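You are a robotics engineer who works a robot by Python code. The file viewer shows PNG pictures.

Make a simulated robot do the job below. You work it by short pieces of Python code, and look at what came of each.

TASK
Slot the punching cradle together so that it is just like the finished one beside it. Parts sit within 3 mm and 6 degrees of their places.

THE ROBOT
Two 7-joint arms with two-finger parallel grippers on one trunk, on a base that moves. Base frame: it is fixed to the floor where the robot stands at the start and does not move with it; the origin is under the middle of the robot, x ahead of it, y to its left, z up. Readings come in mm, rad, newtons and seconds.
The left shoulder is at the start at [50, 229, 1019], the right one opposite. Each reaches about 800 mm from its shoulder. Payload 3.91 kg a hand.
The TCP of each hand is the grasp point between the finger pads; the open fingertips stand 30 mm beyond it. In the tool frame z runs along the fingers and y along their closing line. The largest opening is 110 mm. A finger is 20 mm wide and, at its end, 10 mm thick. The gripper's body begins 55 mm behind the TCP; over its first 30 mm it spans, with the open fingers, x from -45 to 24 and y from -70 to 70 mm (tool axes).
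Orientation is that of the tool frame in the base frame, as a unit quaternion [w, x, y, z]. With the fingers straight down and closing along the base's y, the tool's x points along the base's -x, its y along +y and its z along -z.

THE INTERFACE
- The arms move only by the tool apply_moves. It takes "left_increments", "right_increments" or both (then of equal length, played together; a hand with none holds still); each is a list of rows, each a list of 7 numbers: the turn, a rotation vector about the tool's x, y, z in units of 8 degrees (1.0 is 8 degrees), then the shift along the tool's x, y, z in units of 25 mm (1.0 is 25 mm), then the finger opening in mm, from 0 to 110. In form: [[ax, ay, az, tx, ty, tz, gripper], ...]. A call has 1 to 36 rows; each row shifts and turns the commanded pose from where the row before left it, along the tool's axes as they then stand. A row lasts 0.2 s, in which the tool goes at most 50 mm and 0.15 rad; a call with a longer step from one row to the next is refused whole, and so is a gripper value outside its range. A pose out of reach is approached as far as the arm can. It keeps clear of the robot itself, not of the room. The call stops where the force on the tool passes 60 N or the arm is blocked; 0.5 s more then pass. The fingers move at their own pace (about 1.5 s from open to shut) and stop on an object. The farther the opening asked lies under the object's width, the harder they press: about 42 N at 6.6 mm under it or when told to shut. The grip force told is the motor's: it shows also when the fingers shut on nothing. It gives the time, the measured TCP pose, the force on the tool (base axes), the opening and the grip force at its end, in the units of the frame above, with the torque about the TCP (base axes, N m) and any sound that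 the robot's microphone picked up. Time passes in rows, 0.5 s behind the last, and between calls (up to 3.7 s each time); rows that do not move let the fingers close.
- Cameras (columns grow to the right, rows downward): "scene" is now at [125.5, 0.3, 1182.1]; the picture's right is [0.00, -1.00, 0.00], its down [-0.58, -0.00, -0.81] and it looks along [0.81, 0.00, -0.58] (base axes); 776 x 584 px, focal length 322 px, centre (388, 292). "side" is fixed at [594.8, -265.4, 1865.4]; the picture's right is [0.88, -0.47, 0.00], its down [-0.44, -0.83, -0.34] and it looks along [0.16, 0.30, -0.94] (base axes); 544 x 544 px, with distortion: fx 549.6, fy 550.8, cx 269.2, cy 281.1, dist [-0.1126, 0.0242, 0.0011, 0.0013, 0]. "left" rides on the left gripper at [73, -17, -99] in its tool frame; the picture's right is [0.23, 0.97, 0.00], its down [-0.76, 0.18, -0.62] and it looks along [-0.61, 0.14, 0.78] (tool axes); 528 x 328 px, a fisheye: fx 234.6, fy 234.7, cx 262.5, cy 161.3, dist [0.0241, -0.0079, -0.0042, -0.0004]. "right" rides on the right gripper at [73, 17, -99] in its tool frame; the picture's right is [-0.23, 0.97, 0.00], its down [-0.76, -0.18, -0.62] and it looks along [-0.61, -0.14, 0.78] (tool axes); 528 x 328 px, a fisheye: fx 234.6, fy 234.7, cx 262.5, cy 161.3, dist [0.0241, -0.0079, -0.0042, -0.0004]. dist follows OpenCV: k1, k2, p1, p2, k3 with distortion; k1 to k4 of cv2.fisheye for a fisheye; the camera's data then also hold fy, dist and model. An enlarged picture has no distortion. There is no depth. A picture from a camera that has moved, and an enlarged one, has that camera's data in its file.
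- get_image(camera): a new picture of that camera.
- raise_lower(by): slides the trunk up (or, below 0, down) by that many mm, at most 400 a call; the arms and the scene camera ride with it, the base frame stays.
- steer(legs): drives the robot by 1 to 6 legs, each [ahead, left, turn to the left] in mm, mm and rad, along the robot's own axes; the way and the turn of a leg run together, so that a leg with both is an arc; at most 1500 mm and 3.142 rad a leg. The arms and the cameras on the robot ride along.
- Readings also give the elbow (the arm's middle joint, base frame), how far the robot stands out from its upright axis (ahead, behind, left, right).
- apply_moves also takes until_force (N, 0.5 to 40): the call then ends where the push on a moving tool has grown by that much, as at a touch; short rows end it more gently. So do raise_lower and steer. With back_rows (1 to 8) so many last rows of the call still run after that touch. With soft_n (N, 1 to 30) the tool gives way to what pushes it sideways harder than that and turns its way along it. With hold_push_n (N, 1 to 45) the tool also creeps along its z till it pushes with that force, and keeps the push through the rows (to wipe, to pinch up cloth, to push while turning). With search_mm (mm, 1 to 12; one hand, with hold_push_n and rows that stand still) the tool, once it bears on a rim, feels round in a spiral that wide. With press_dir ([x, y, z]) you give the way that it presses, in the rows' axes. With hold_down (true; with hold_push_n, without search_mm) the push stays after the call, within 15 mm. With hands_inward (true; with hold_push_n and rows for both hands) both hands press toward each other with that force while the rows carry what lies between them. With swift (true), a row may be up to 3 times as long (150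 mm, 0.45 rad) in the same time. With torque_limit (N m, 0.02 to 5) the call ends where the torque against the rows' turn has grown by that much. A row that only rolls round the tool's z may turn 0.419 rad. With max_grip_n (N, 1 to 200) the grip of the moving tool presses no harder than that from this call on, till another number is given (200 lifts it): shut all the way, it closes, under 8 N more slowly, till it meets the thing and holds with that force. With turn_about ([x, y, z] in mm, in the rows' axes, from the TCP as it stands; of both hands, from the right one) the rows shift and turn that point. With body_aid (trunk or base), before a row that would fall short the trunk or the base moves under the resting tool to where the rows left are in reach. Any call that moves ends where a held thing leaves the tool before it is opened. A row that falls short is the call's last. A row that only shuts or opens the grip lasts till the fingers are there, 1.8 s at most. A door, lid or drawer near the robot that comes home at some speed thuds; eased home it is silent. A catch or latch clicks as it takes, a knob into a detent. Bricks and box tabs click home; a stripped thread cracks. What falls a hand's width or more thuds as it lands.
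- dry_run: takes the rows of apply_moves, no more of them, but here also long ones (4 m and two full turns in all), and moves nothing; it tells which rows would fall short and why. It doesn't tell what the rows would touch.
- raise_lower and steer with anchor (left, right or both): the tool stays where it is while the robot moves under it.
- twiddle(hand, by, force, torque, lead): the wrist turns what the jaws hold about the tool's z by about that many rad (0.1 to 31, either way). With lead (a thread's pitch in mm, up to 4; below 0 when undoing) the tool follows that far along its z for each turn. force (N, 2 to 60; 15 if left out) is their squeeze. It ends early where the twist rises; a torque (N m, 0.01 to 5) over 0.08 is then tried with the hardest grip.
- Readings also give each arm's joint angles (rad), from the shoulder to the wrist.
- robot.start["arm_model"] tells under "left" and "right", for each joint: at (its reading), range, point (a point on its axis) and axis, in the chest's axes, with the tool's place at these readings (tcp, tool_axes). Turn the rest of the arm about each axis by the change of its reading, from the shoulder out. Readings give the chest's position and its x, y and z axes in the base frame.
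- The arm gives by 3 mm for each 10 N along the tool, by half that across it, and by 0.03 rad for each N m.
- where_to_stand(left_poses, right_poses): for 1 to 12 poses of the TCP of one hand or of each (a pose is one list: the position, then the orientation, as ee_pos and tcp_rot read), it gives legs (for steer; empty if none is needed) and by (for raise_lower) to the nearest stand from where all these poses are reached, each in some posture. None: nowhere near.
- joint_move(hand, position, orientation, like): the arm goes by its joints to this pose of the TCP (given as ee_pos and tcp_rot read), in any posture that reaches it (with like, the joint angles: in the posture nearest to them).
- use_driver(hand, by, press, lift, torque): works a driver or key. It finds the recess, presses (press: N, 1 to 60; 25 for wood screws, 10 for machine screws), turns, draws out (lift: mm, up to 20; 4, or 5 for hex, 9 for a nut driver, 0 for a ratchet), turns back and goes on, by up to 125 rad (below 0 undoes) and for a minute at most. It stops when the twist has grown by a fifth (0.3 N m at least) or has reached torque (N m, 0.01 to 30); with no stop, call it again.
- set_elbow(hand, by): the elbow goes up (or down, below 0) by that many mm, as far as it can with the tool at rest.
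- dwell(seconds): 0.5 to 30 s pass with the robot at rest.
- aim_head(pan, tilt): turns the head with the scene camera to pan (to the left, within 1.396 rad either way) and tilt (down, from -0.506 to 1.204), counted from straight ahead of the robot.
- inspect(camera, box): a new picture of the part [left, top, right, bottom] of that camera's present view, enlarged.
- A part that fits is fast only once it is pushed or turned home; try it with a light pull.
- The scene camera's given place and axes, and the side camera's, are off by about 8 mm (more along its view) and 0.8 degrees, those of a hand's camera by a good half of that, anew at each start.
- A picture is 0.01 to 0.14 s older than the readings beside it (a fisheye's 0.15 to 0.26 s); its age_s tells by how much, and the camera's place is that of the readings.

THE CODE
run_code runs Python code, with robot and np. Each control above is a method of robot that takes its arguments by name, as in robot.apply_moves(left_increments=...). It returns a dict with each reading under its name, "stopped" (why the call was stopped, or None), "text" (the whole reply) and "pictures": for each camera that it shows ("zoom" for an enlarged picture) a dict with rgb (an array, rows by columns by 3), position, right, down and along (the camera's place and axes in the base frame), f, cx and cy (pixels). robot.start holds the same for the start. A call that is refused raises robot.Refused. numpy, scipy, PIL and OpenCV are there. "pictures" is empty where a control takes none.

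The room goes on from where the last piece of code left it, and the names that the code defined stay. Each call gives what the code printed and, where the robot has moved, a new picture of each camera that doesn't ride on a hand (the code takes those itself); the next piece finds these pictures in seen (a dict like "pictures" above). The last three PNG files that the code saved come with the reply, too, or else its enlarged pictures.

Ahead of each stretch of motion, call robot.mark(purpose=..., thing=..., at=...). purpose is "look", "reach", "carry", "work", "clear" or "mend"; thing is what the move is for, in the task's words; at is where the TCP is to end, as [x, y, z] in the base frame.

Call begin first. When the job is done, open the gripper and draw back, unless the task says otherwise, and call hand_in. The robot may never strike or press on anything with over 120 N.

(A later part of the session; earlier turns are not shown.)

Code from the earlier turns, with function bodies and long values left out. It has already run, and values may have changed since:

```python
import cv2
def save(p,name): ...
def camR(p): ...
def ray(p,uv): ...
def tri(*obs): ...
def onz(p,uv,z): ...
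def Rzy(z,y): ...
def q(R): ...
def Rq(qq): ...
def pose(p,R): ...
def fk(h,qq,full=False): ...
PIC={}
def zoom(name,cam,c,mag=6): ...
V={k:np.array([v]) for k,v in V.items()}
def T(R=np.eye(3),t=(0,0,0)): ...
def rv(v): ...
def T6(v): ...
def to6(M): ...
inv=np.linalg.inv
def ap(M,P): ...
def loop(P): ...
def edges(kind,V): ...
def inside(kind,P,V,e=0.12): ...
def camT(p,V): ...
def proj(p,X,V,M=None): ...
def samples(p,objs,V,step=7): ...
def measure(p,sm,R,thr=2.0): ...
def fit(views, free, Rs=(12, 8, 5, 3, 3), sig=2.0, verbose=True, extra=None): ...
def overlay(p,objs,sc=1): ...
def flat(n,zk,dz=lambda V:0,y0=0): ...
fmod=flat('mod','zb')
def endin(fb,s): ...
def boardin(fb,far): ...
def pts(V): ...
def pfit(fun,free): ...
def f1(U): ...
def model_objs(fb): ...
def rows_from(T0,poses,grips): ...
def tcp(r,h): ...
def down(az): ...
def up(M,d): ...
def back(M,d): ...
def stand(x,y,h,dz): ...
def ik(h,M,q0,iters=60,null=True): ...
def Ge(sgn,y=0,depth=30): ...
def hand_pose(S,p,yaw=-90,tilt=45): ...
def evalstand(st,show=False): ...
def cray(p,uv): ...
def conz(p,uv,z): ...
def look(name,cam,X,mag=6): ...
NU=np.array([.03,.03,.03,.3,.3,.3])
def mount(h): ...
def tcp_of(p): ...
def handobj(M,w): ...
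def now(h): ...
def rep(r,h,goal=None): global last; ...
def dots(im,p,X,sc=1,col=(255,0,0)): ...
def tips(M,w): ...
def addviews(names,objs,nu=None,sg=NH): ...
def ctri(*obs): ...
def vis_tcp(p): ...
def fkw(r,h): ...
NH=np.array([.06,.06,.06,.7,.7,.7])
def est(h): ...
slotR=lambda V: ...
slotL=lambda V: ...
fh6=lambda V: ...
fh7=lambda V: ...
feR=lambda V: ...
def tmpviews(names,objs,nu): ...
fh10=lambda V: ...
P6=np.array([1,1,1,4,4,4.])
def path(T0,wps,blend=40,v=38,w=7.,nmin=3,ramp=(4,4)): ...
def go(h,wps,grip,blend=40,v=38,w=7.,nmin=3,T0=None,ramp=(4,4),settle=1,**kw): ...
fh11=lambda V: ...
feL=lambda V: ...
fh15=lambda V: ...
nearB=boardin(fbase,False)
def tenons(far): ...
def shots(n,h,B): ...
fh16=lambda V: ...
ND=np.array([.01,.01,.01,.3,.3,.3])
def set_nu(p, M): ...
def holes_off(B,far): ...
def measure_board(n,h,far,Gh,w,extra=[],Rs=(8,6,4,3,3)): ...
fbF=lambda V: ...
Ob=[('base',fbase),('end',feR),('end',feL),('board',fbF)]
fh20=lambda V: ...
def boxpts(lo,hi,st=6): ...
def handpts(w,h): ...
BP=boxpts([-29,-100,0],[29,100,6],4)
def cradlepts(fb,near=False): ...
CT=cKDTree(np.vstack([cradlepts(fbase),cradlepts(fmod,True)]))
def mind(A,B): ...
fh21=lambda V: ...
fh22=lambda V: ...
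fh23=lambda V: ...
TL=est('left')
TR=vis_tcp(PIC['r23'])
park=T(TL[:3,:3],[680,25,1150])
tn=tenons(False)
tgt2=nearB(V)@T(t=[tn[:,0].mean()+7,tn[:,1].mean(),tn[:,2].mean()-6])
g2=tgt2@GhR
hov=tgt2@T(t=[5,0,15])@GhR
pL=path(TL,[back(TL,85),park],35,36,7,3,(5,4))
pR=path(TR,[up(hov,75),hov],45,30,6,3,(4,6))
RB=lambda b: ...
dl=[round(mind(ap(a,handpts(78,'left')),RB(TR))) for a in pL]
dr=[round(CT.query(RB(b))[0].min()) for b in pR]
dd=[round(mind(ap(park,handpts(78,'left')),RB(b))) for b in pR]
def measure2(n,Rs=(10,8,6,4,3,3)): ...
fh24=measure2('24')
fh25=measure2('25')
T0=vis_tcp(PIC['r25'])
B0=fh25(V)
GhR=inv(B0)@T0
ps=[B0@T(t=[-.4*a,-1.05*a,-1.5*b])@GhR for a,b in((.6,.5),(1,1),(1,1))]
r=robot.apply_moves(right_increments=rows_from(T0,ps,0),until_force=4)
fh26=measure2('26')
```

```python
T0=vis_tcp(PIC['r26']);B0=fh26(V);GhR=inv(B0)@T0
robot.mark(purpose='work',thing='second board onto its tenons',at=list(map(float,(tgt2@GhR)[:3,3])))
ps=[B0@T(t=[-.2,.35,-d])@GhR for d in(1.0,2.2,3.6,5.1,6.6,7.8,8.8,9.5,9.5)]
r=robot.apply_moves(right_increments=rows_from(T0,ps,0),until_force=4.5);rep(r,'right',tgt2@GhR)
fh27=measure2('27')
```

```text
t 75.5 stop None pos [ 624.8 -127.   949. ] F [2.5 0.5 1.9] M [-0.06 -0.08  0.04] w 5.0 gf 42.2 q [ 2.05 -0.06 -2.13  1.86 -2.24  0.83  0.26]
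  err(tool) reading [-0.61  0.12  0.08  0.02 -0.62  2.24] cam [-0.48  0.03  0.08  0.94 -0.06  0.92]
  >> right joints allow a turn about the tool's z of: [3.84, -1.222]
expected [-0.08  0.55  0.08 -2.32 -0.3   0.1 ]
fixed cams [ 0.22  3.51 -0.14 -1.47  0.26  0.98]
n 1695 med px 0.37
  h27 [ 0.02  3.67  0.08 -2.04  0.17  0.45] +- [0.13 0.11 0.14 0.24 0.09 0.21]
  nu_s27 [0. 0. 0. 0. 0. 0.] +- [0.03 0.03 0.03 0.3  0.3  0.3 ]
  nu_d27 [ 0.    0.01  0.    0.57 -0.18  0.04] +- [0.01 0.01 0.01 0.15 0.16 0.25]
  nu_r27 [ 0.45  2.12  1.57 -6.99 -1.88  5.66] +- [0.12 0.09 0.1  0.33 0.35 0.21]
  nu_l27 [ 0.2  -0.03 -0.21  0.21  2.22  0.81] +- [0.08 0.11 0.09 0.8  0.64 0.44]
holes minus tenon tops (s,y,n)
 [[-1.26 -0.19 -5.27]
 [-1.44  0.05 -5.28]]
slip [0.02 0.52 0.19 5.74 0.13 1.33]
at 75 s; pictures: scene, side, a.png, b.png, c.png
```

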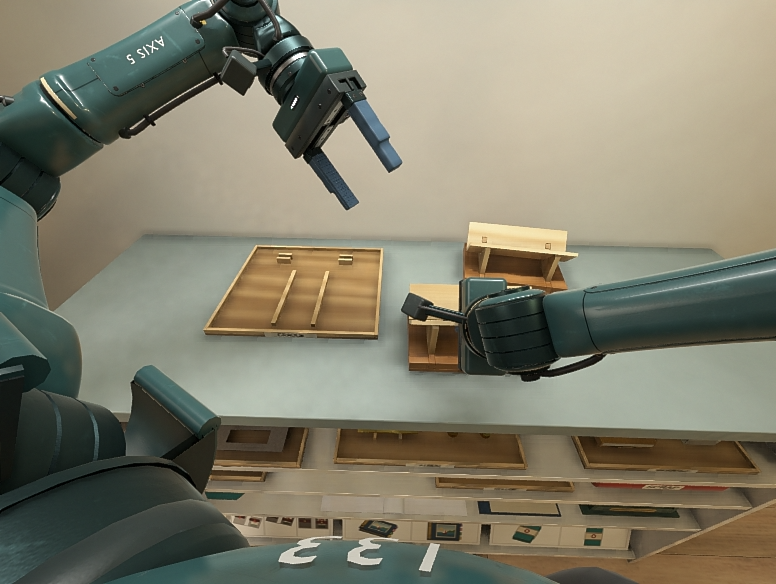

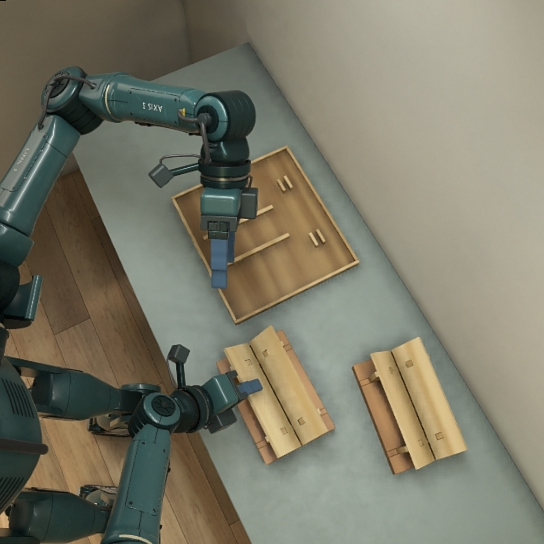

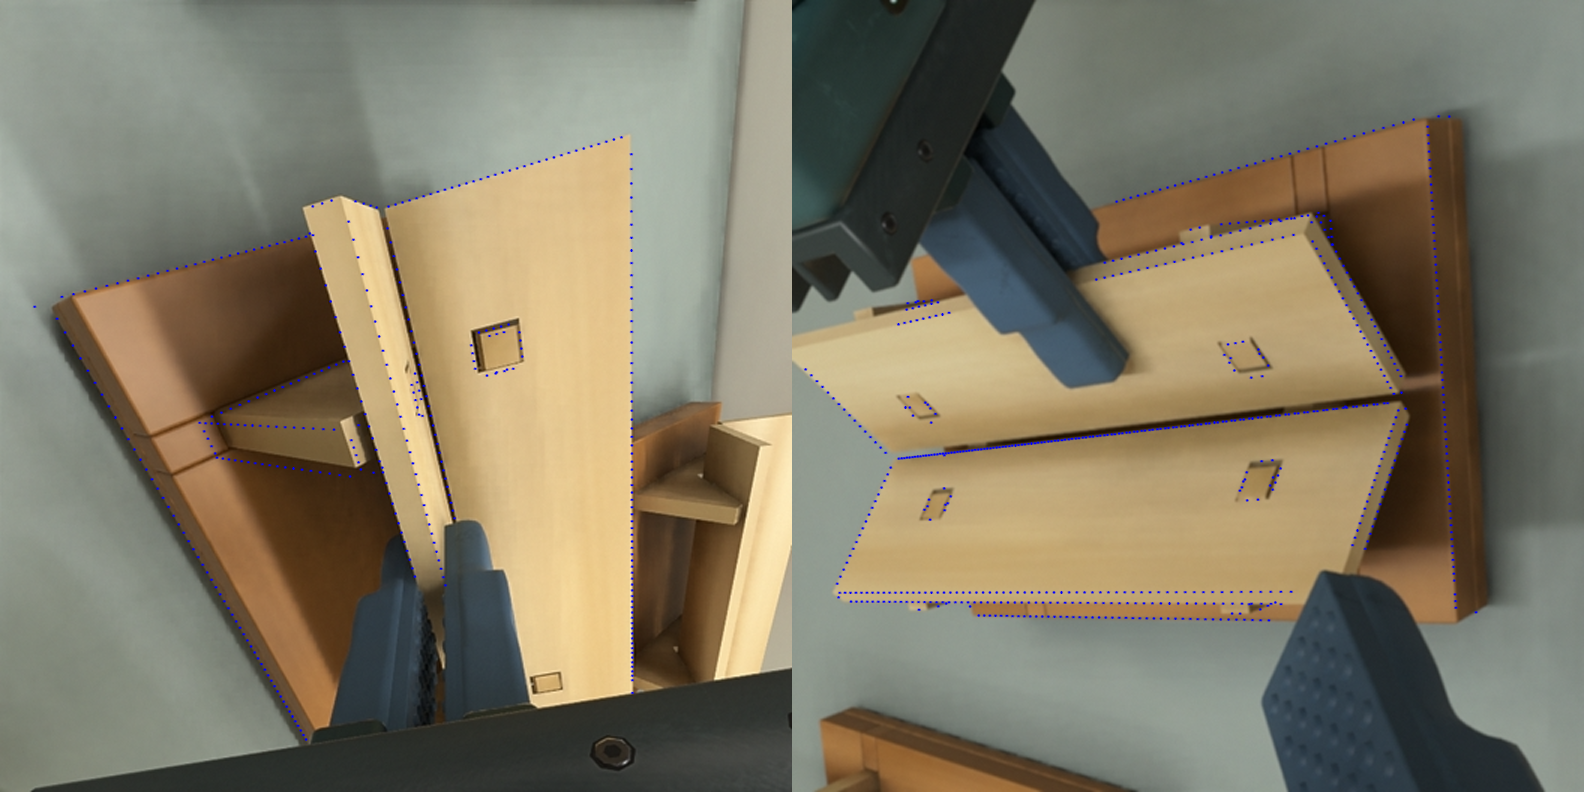

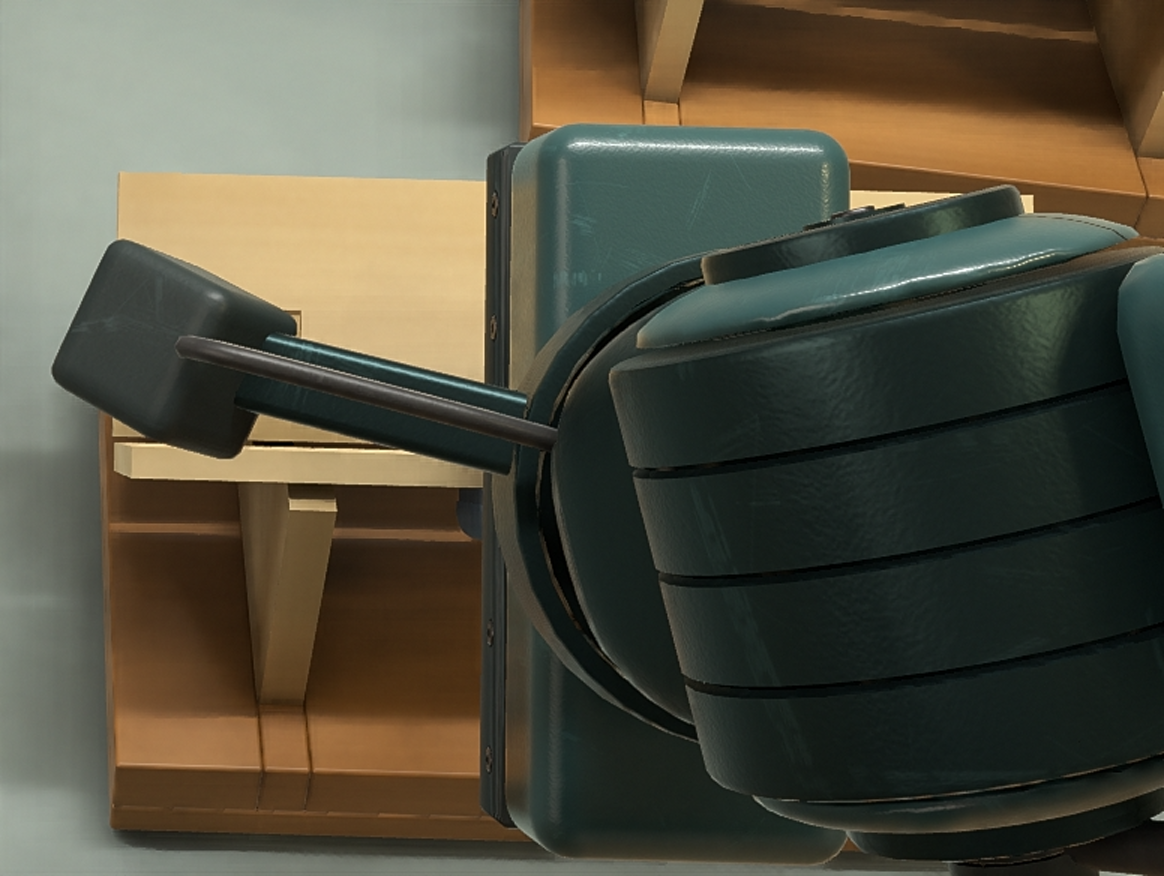

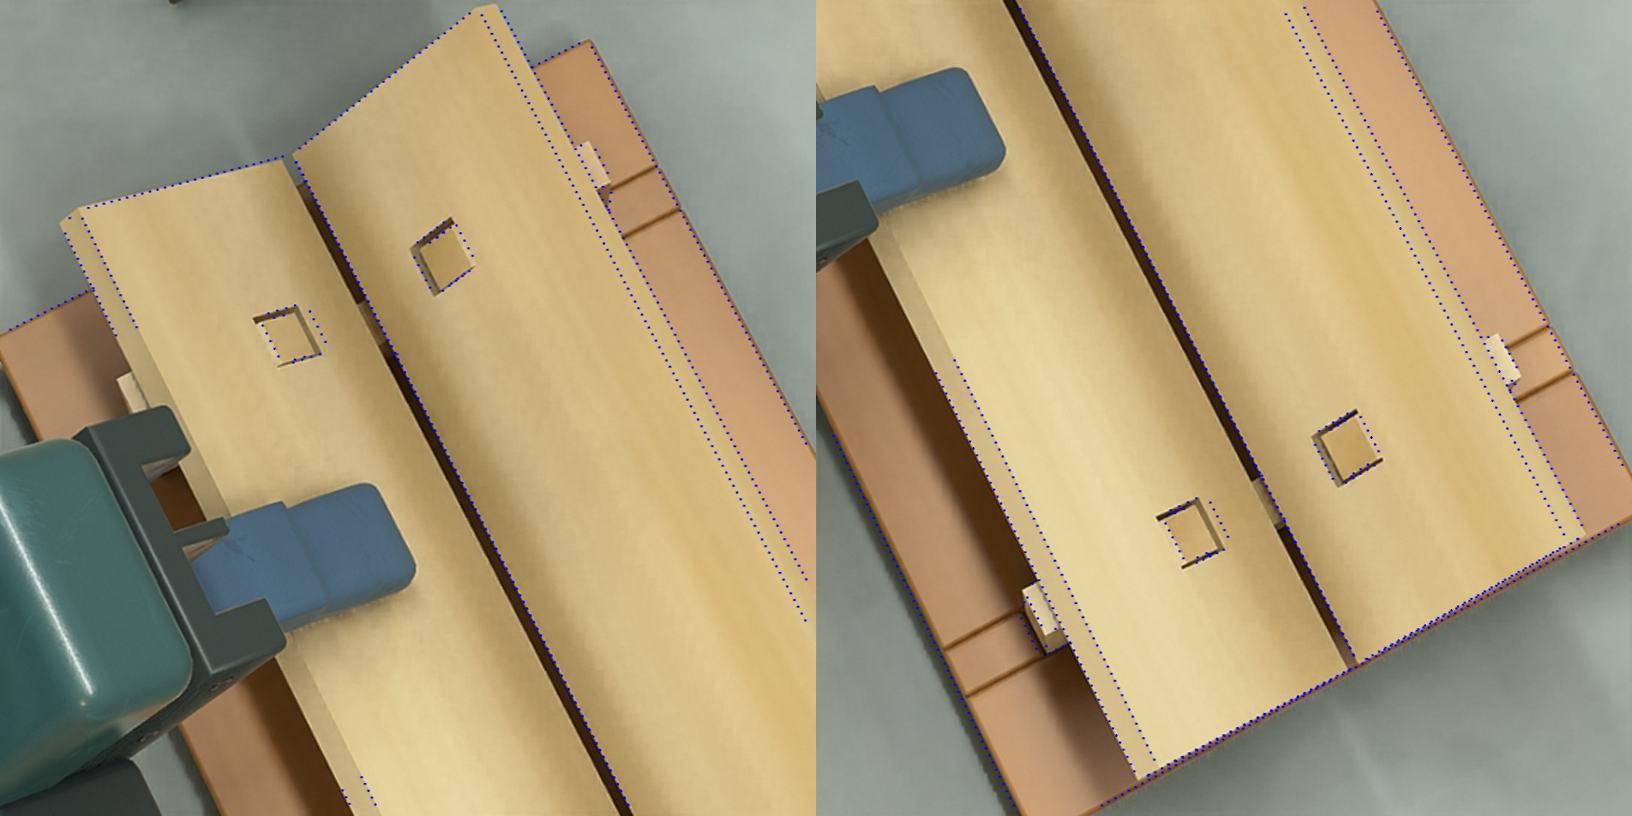

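```python
V['h27'][:]=0;V['bF'][:]=[0,0,0,-.9,.1,0];V['eL'][3]=.4;V['eR'][3]=.4
O=Ob+[('board',fh27),handobj(est('right'),6),handobj(est('left'),78)]
vf=tmpviews(['d27L','d27R'],O,'nu_d27');vh=tmpviews(['r27'],O+model_objs(fmod),'nu_r27')+tmpviews(['l27'],O,'nu_l27');set_nu(PIC['r27'],fh27(V)@inv(fh25(V))@vis_tcp(PIC['r25']))
fit(vh,dict(nu_r27=NH*3,nu_l27=NH*3),Rs=(6,4,3),verbose=False)
fit(vf+vh,dict(h27=P6,bF=P6,eL=P6/3,eR=P6/3,nu_d27=(0,ND),nu_r27=NH*3,nu_l27=NH*3),Rs=(4,4,3,3))
save(np.hstack([overlay(PIC[k],O,1.5) for k in('r27','l27')]),'a.png');save(np.hstack([overlay(PIC[k],O,1.5) for k in('d27L','d27R')]),'c.png')
```

```text
n 1750 med px 0.15
  h27 [ 0.06  0.4   0.04  0.15  0.15 -0.18] +- [0.11 0.09 0.12 0.25 0.1  0.22]
  bF [ 0.01 -0.34  0.1  -0.59  0.03  0.35] +- [0.12 0.13 0.1  0.18 0.09 0.22]
  eL [-0.11  0.   -0.21  0.35  0.44  0.  ] +- [0.27 0.27 0.2  0.34 0.31 0.58]
  eR [ 0.17 -0.05  0.24  0.22  0.32 -0.23] +- [0.31 0.31 0.22 0.41 0.37 1.03]
  nu_d27 [-0.    0.   -0.    0.12  0.09  0.12] +- [0.01 0.01 0.01 0.16 0.17 0.24]
  nu_r27 [ 0.05 -0.01 -0.18 -0.29  1.64  0.15] +- [0.1  0.07 0.09 0.36 0.37 0.27]
  nu_l27 [-0.1  -0.07  0.04 -0.25 -0.59  0.14] +- [0.08 0.12 0.09 0.85 0.65 0.46]
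at 75 s; pictures: a.png, c.png
```

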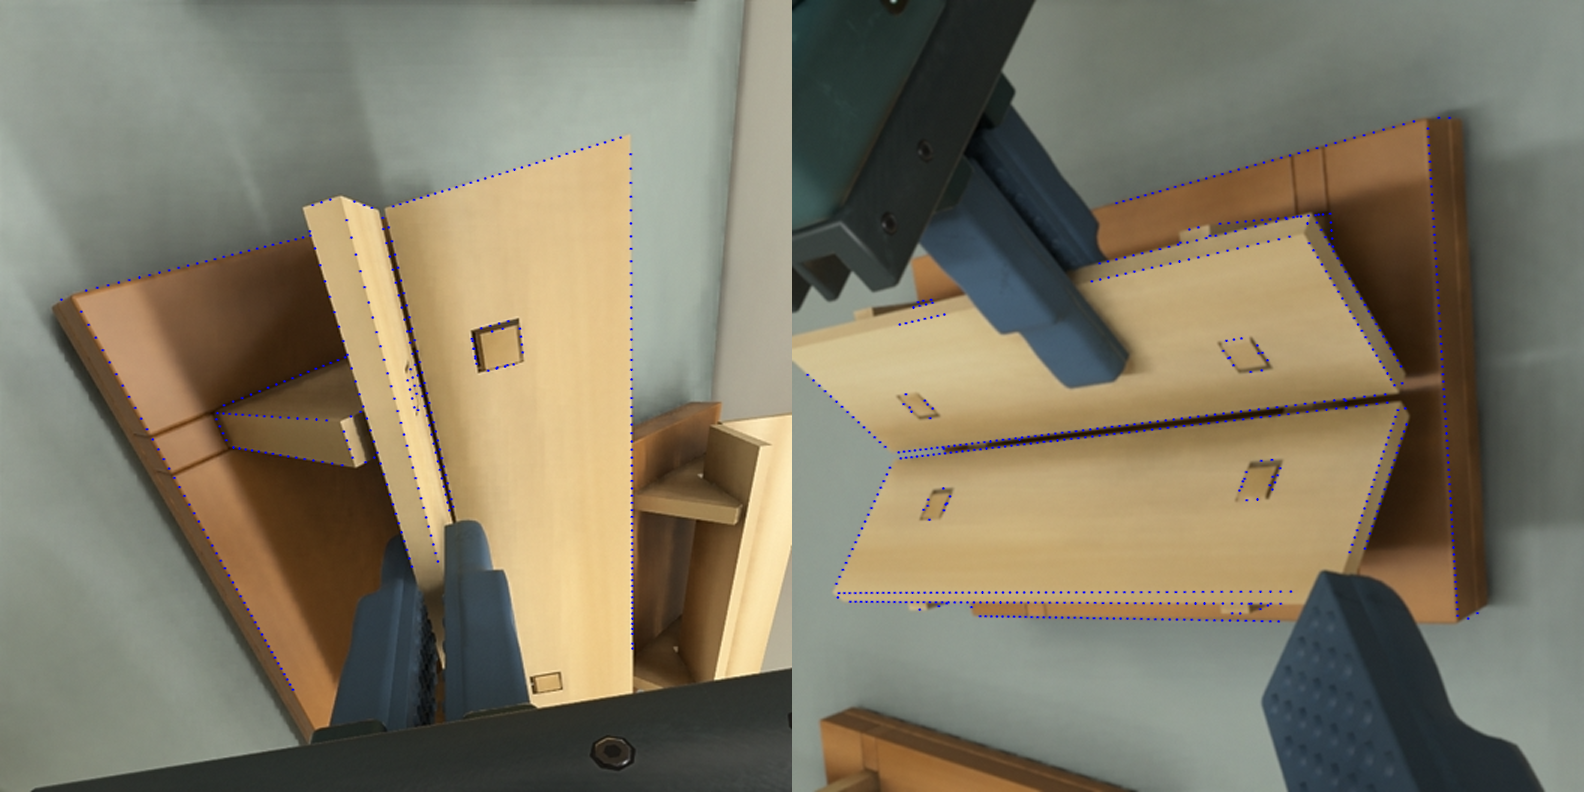

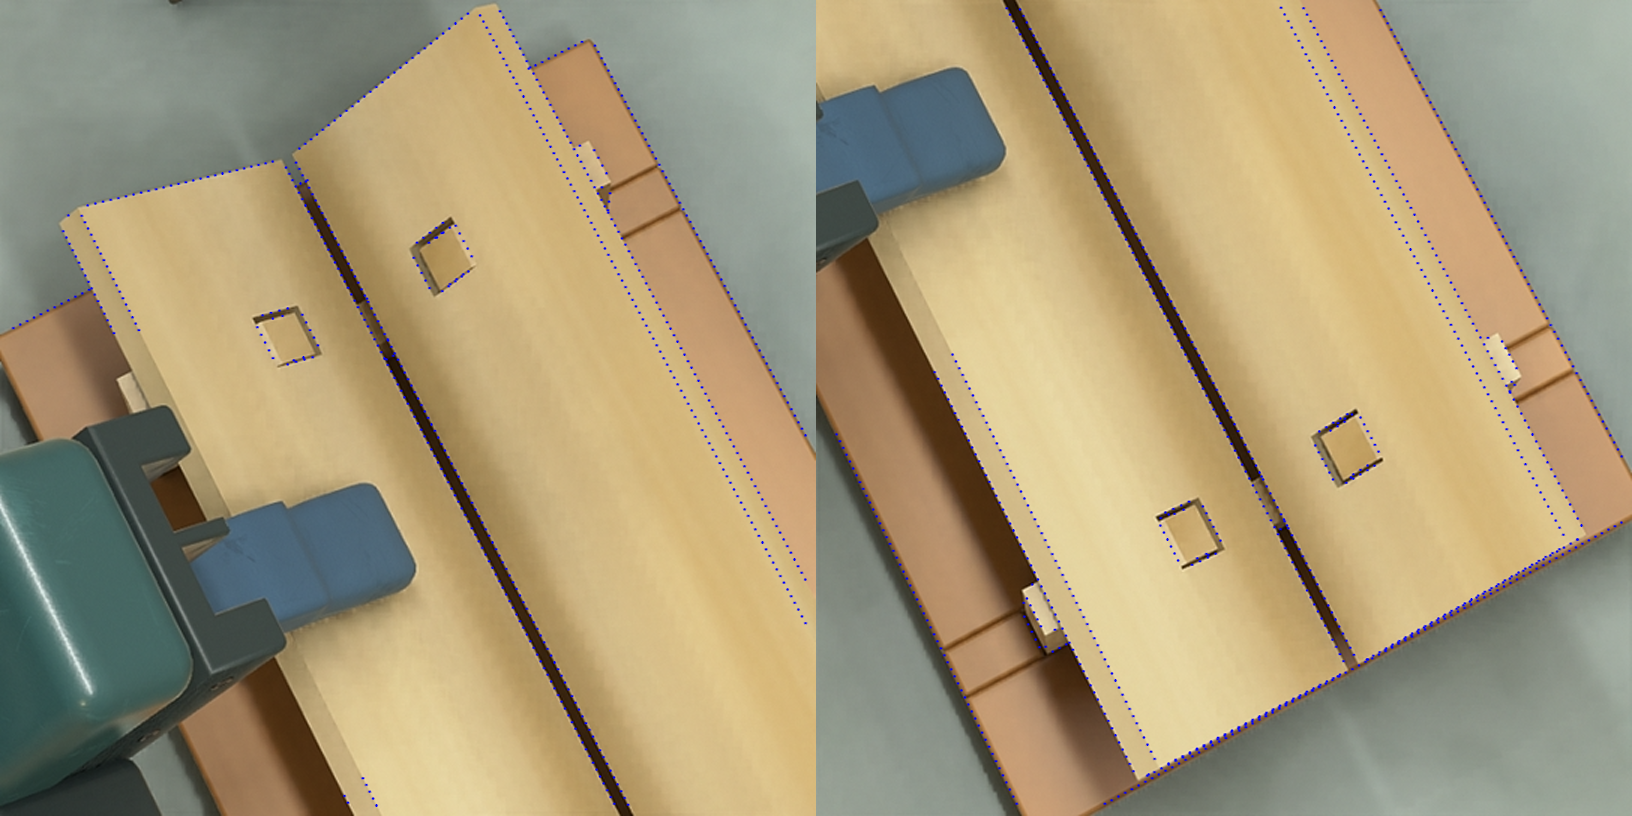

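```python
T0=est('right');end=T(T0[:3,:3],[560,-270,1090])
robot.mark(purpose='clear',thing='second board',at=[560.,-270.,1090.])
r=robot.apply_moves(right_increments=[[0,0,0,0,.6/25,0,32],[0,0,0,0,0,0,32],[0,0,0,0,0,0,32]]);rep(r,'right',T0)
assert r['right_grip_width']>25
T0=est('right')
r=go('right',[back(T0,80),end],lambda n:[32]*7+[70]*(n-7),blend=32,v=32,T0=T0,ramp=(5,4),settle=1)
look('sF','scene',[665,-150,910],5);look('dFL','side',[668,-110,915]);look('dFR','side',[668,-190,915]);look('lF','left',[668,-130,915],3.6);look('sM','scene',[868,-280,915]);look('dA','side',[765,-215,910],2)
V['bN']=V['h27'].copy();V['bN'][3]=-.5;fbN=lambda V:nearB(V)@T6(V['bN'])
O=Ob+[('board',fbN),handobj(est('right'),70),handobj(est('left'),78)]+model_objs(fmod)
vs=tmpviews(['sF','sM'],O,'nu_sF')+tmpviews(['dFL','dFR'],O,'nu_dF');vl=tmpviews(['lF'],O,'nu_lF')
fit(vl,dict(nu_lF=NH*3),Rs=(6,4,3),verbose=False);print('before',V['base'],V['mod'])
fit(vs+vl,dict(bN=P6,bF=P6,eL=P6,eR=P6,base=3,mod=3,nu_sF=(0,NU),nu_dF=(0,ND),nu_lF=NH*3),Rs=(4,4,3,3))
save(cv2.resize(PIC['sF']['rgb'],None,fx=1.5,fy=1.5,interpolation=cv2.INTER_CUBIC),'a.png');save(np.hstack([overlay(PIC[k],O,1.5) for k in('dFL','dFR')]),'b.png');save(cv2.resize(PIC['dA']['rgb'],None,fx=1.6,fy=1.6,interpolation=cv2.INTER_CUBIC),'c.png')
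```

```text
t 76.6 stop None pos [ 623.7 -126.8  947.5] F [ 0.2  0.1 -0.8] M [ 0.   -0.03  0.  ] w 32.2 gf 0.0 q [ 2.04 -0.07 -2.13  1.85 -2.24  0.83  0.26]
  err(tool) reading [-0.06  0.05 -0.   -0.28 -2.13  0.92] cam [ 0.02  0.11 -0.02 -0.21 -1.43 -0.73]
  >> left_mean force: [-0.06, -0.11, -0.35]
  >> right_mean force: [-0.26, -0.18, 0.01]
  >> right joints allow a turn about the tool's z of: [3.84, -1.222]
t 79.7 stop None pos [ 559.9 -268.6 1091. ] F [0.5 0.1 0.4] M [0.02 0.03 0.01] w 70.1 gf 0.1 q [ 2.42  0.49 -2.17  2.09 -1.76  0.68 -0.34]
  err(tool) reading [ 0.22 -0.16  0.26  1.4   0.62 -0.79] cam [ 0.26 -0.17  0.15  0.5   1.08  0.81]
  >> right joints allow a turn about the tool's z of: [3.491, -2.793]
before [ 669.   -149.23   -1.3 ] [ 868.15 -281.1    -9.86]
n 3620 med px 0.15
  bN [ 0.1   0.04  0.07 -0.47  0.05 -0.35] +- [0.05 0.06 0.07 0.11 0.1  0.07]
  bF [ 0.04  0.03  0.11 -1.05  0.11  0.07] +- [0.07 0.13 0.05 0.06 0.09 0.11]
  eL [-0.02  0.06 -0.14  0.44  0.54 -0.24] +- [0.32 0.35 0.2  0.36 0.34 0.52]
  eR [ 0.09  0.02  0.25  0.19  0.16 -0.34] +- [0.37 0.45 0.18 0.51 0.39 0.52]
  base [ 668.98 -149.09   -1.31] +- [0.25 0.26 0.04]
  mod [ 867.97 -281.03   -9.84] +- [0.31 0.31 0.05]
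  nu_sF [-0.   -0.   -0.01 -0.02  0.16  0.1 ] +- [0.02 0.02 0.02 0.24 0.22 0.22]
  nu_dF [-0.    0.    0.    0.05  0.05  0.1 ] +- [0.01 0.01 0.01 0.23 0.24 0.24]
  nu_lF [-0.04 -0.04  0.02 -0.24  0.08 -0.2 ] +- [0.07 0.09 0.08 0.71 0.58 0.41]
at 80 s; pictures: scene, side, a.png, b.png, c.png
```

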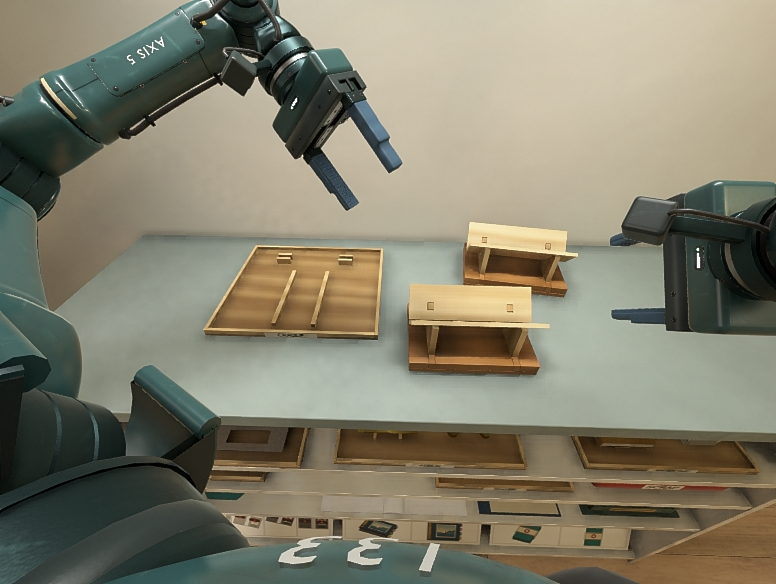

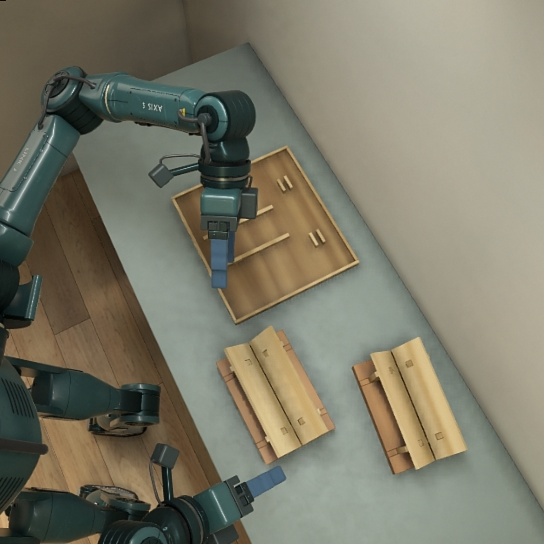

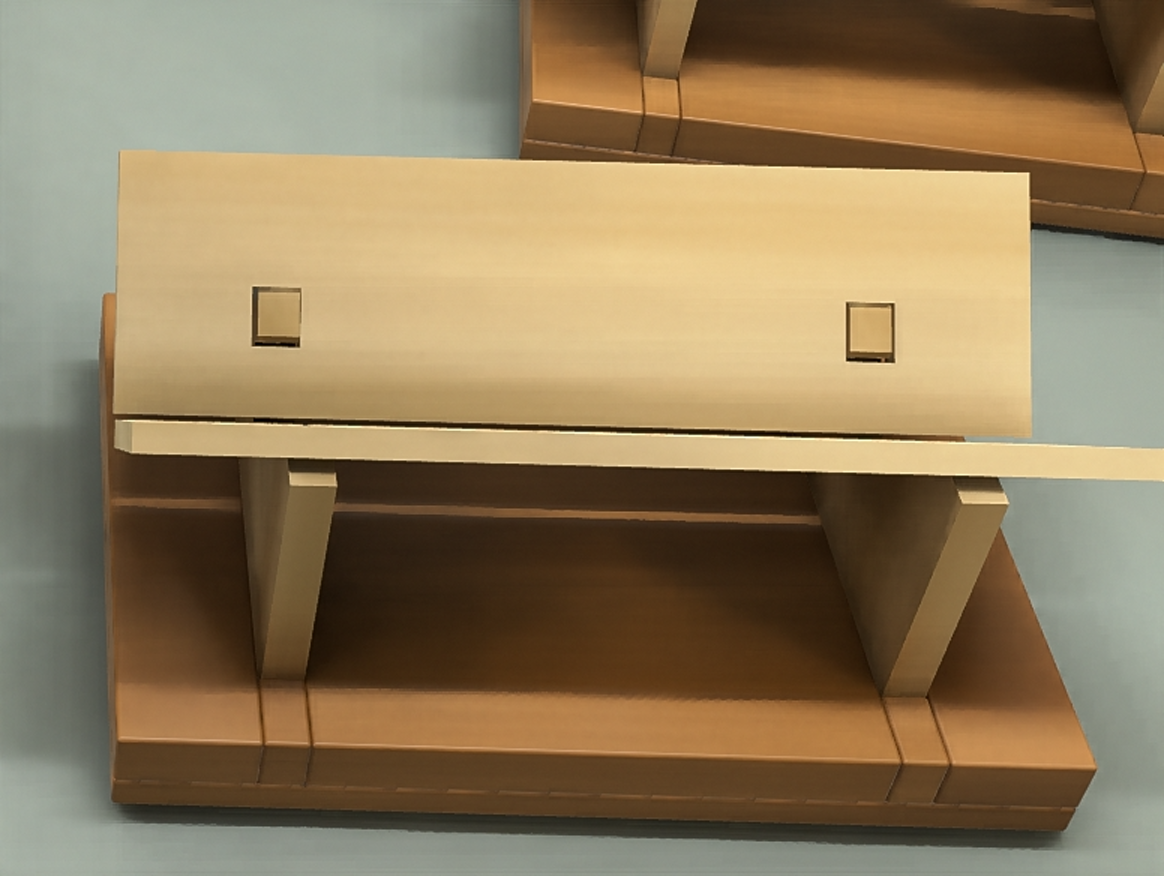

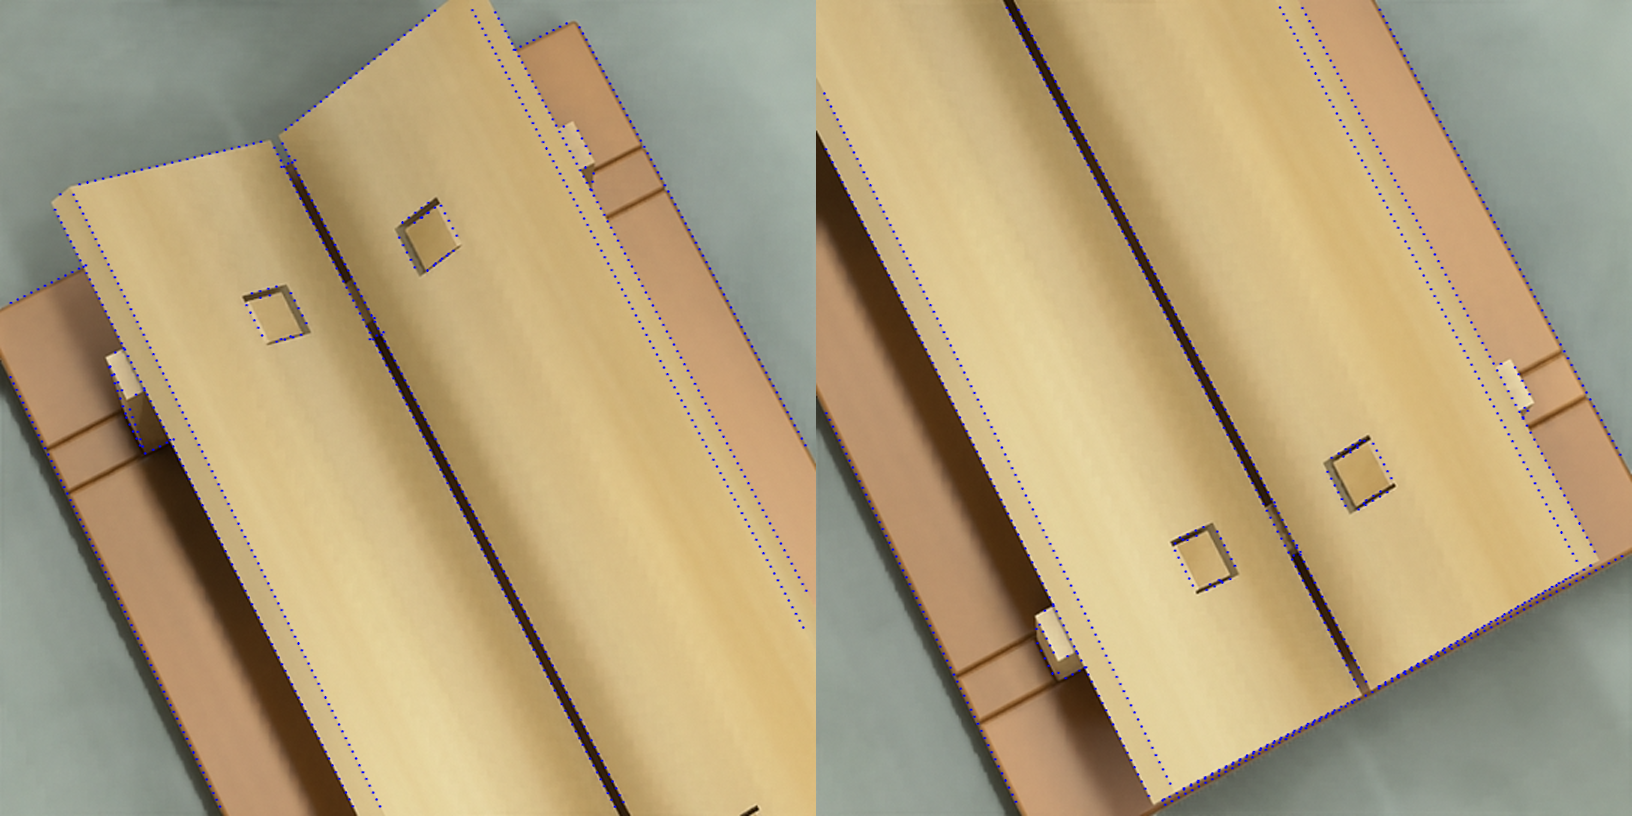

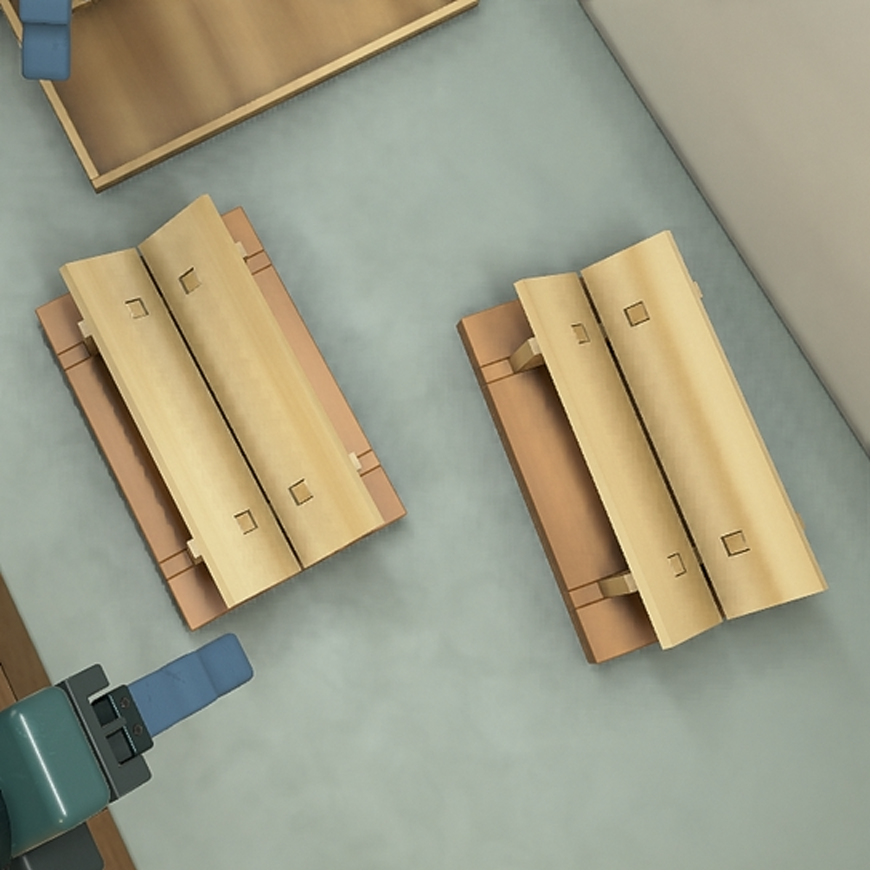

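Request:
hand_in()

```text
Handed in.
```

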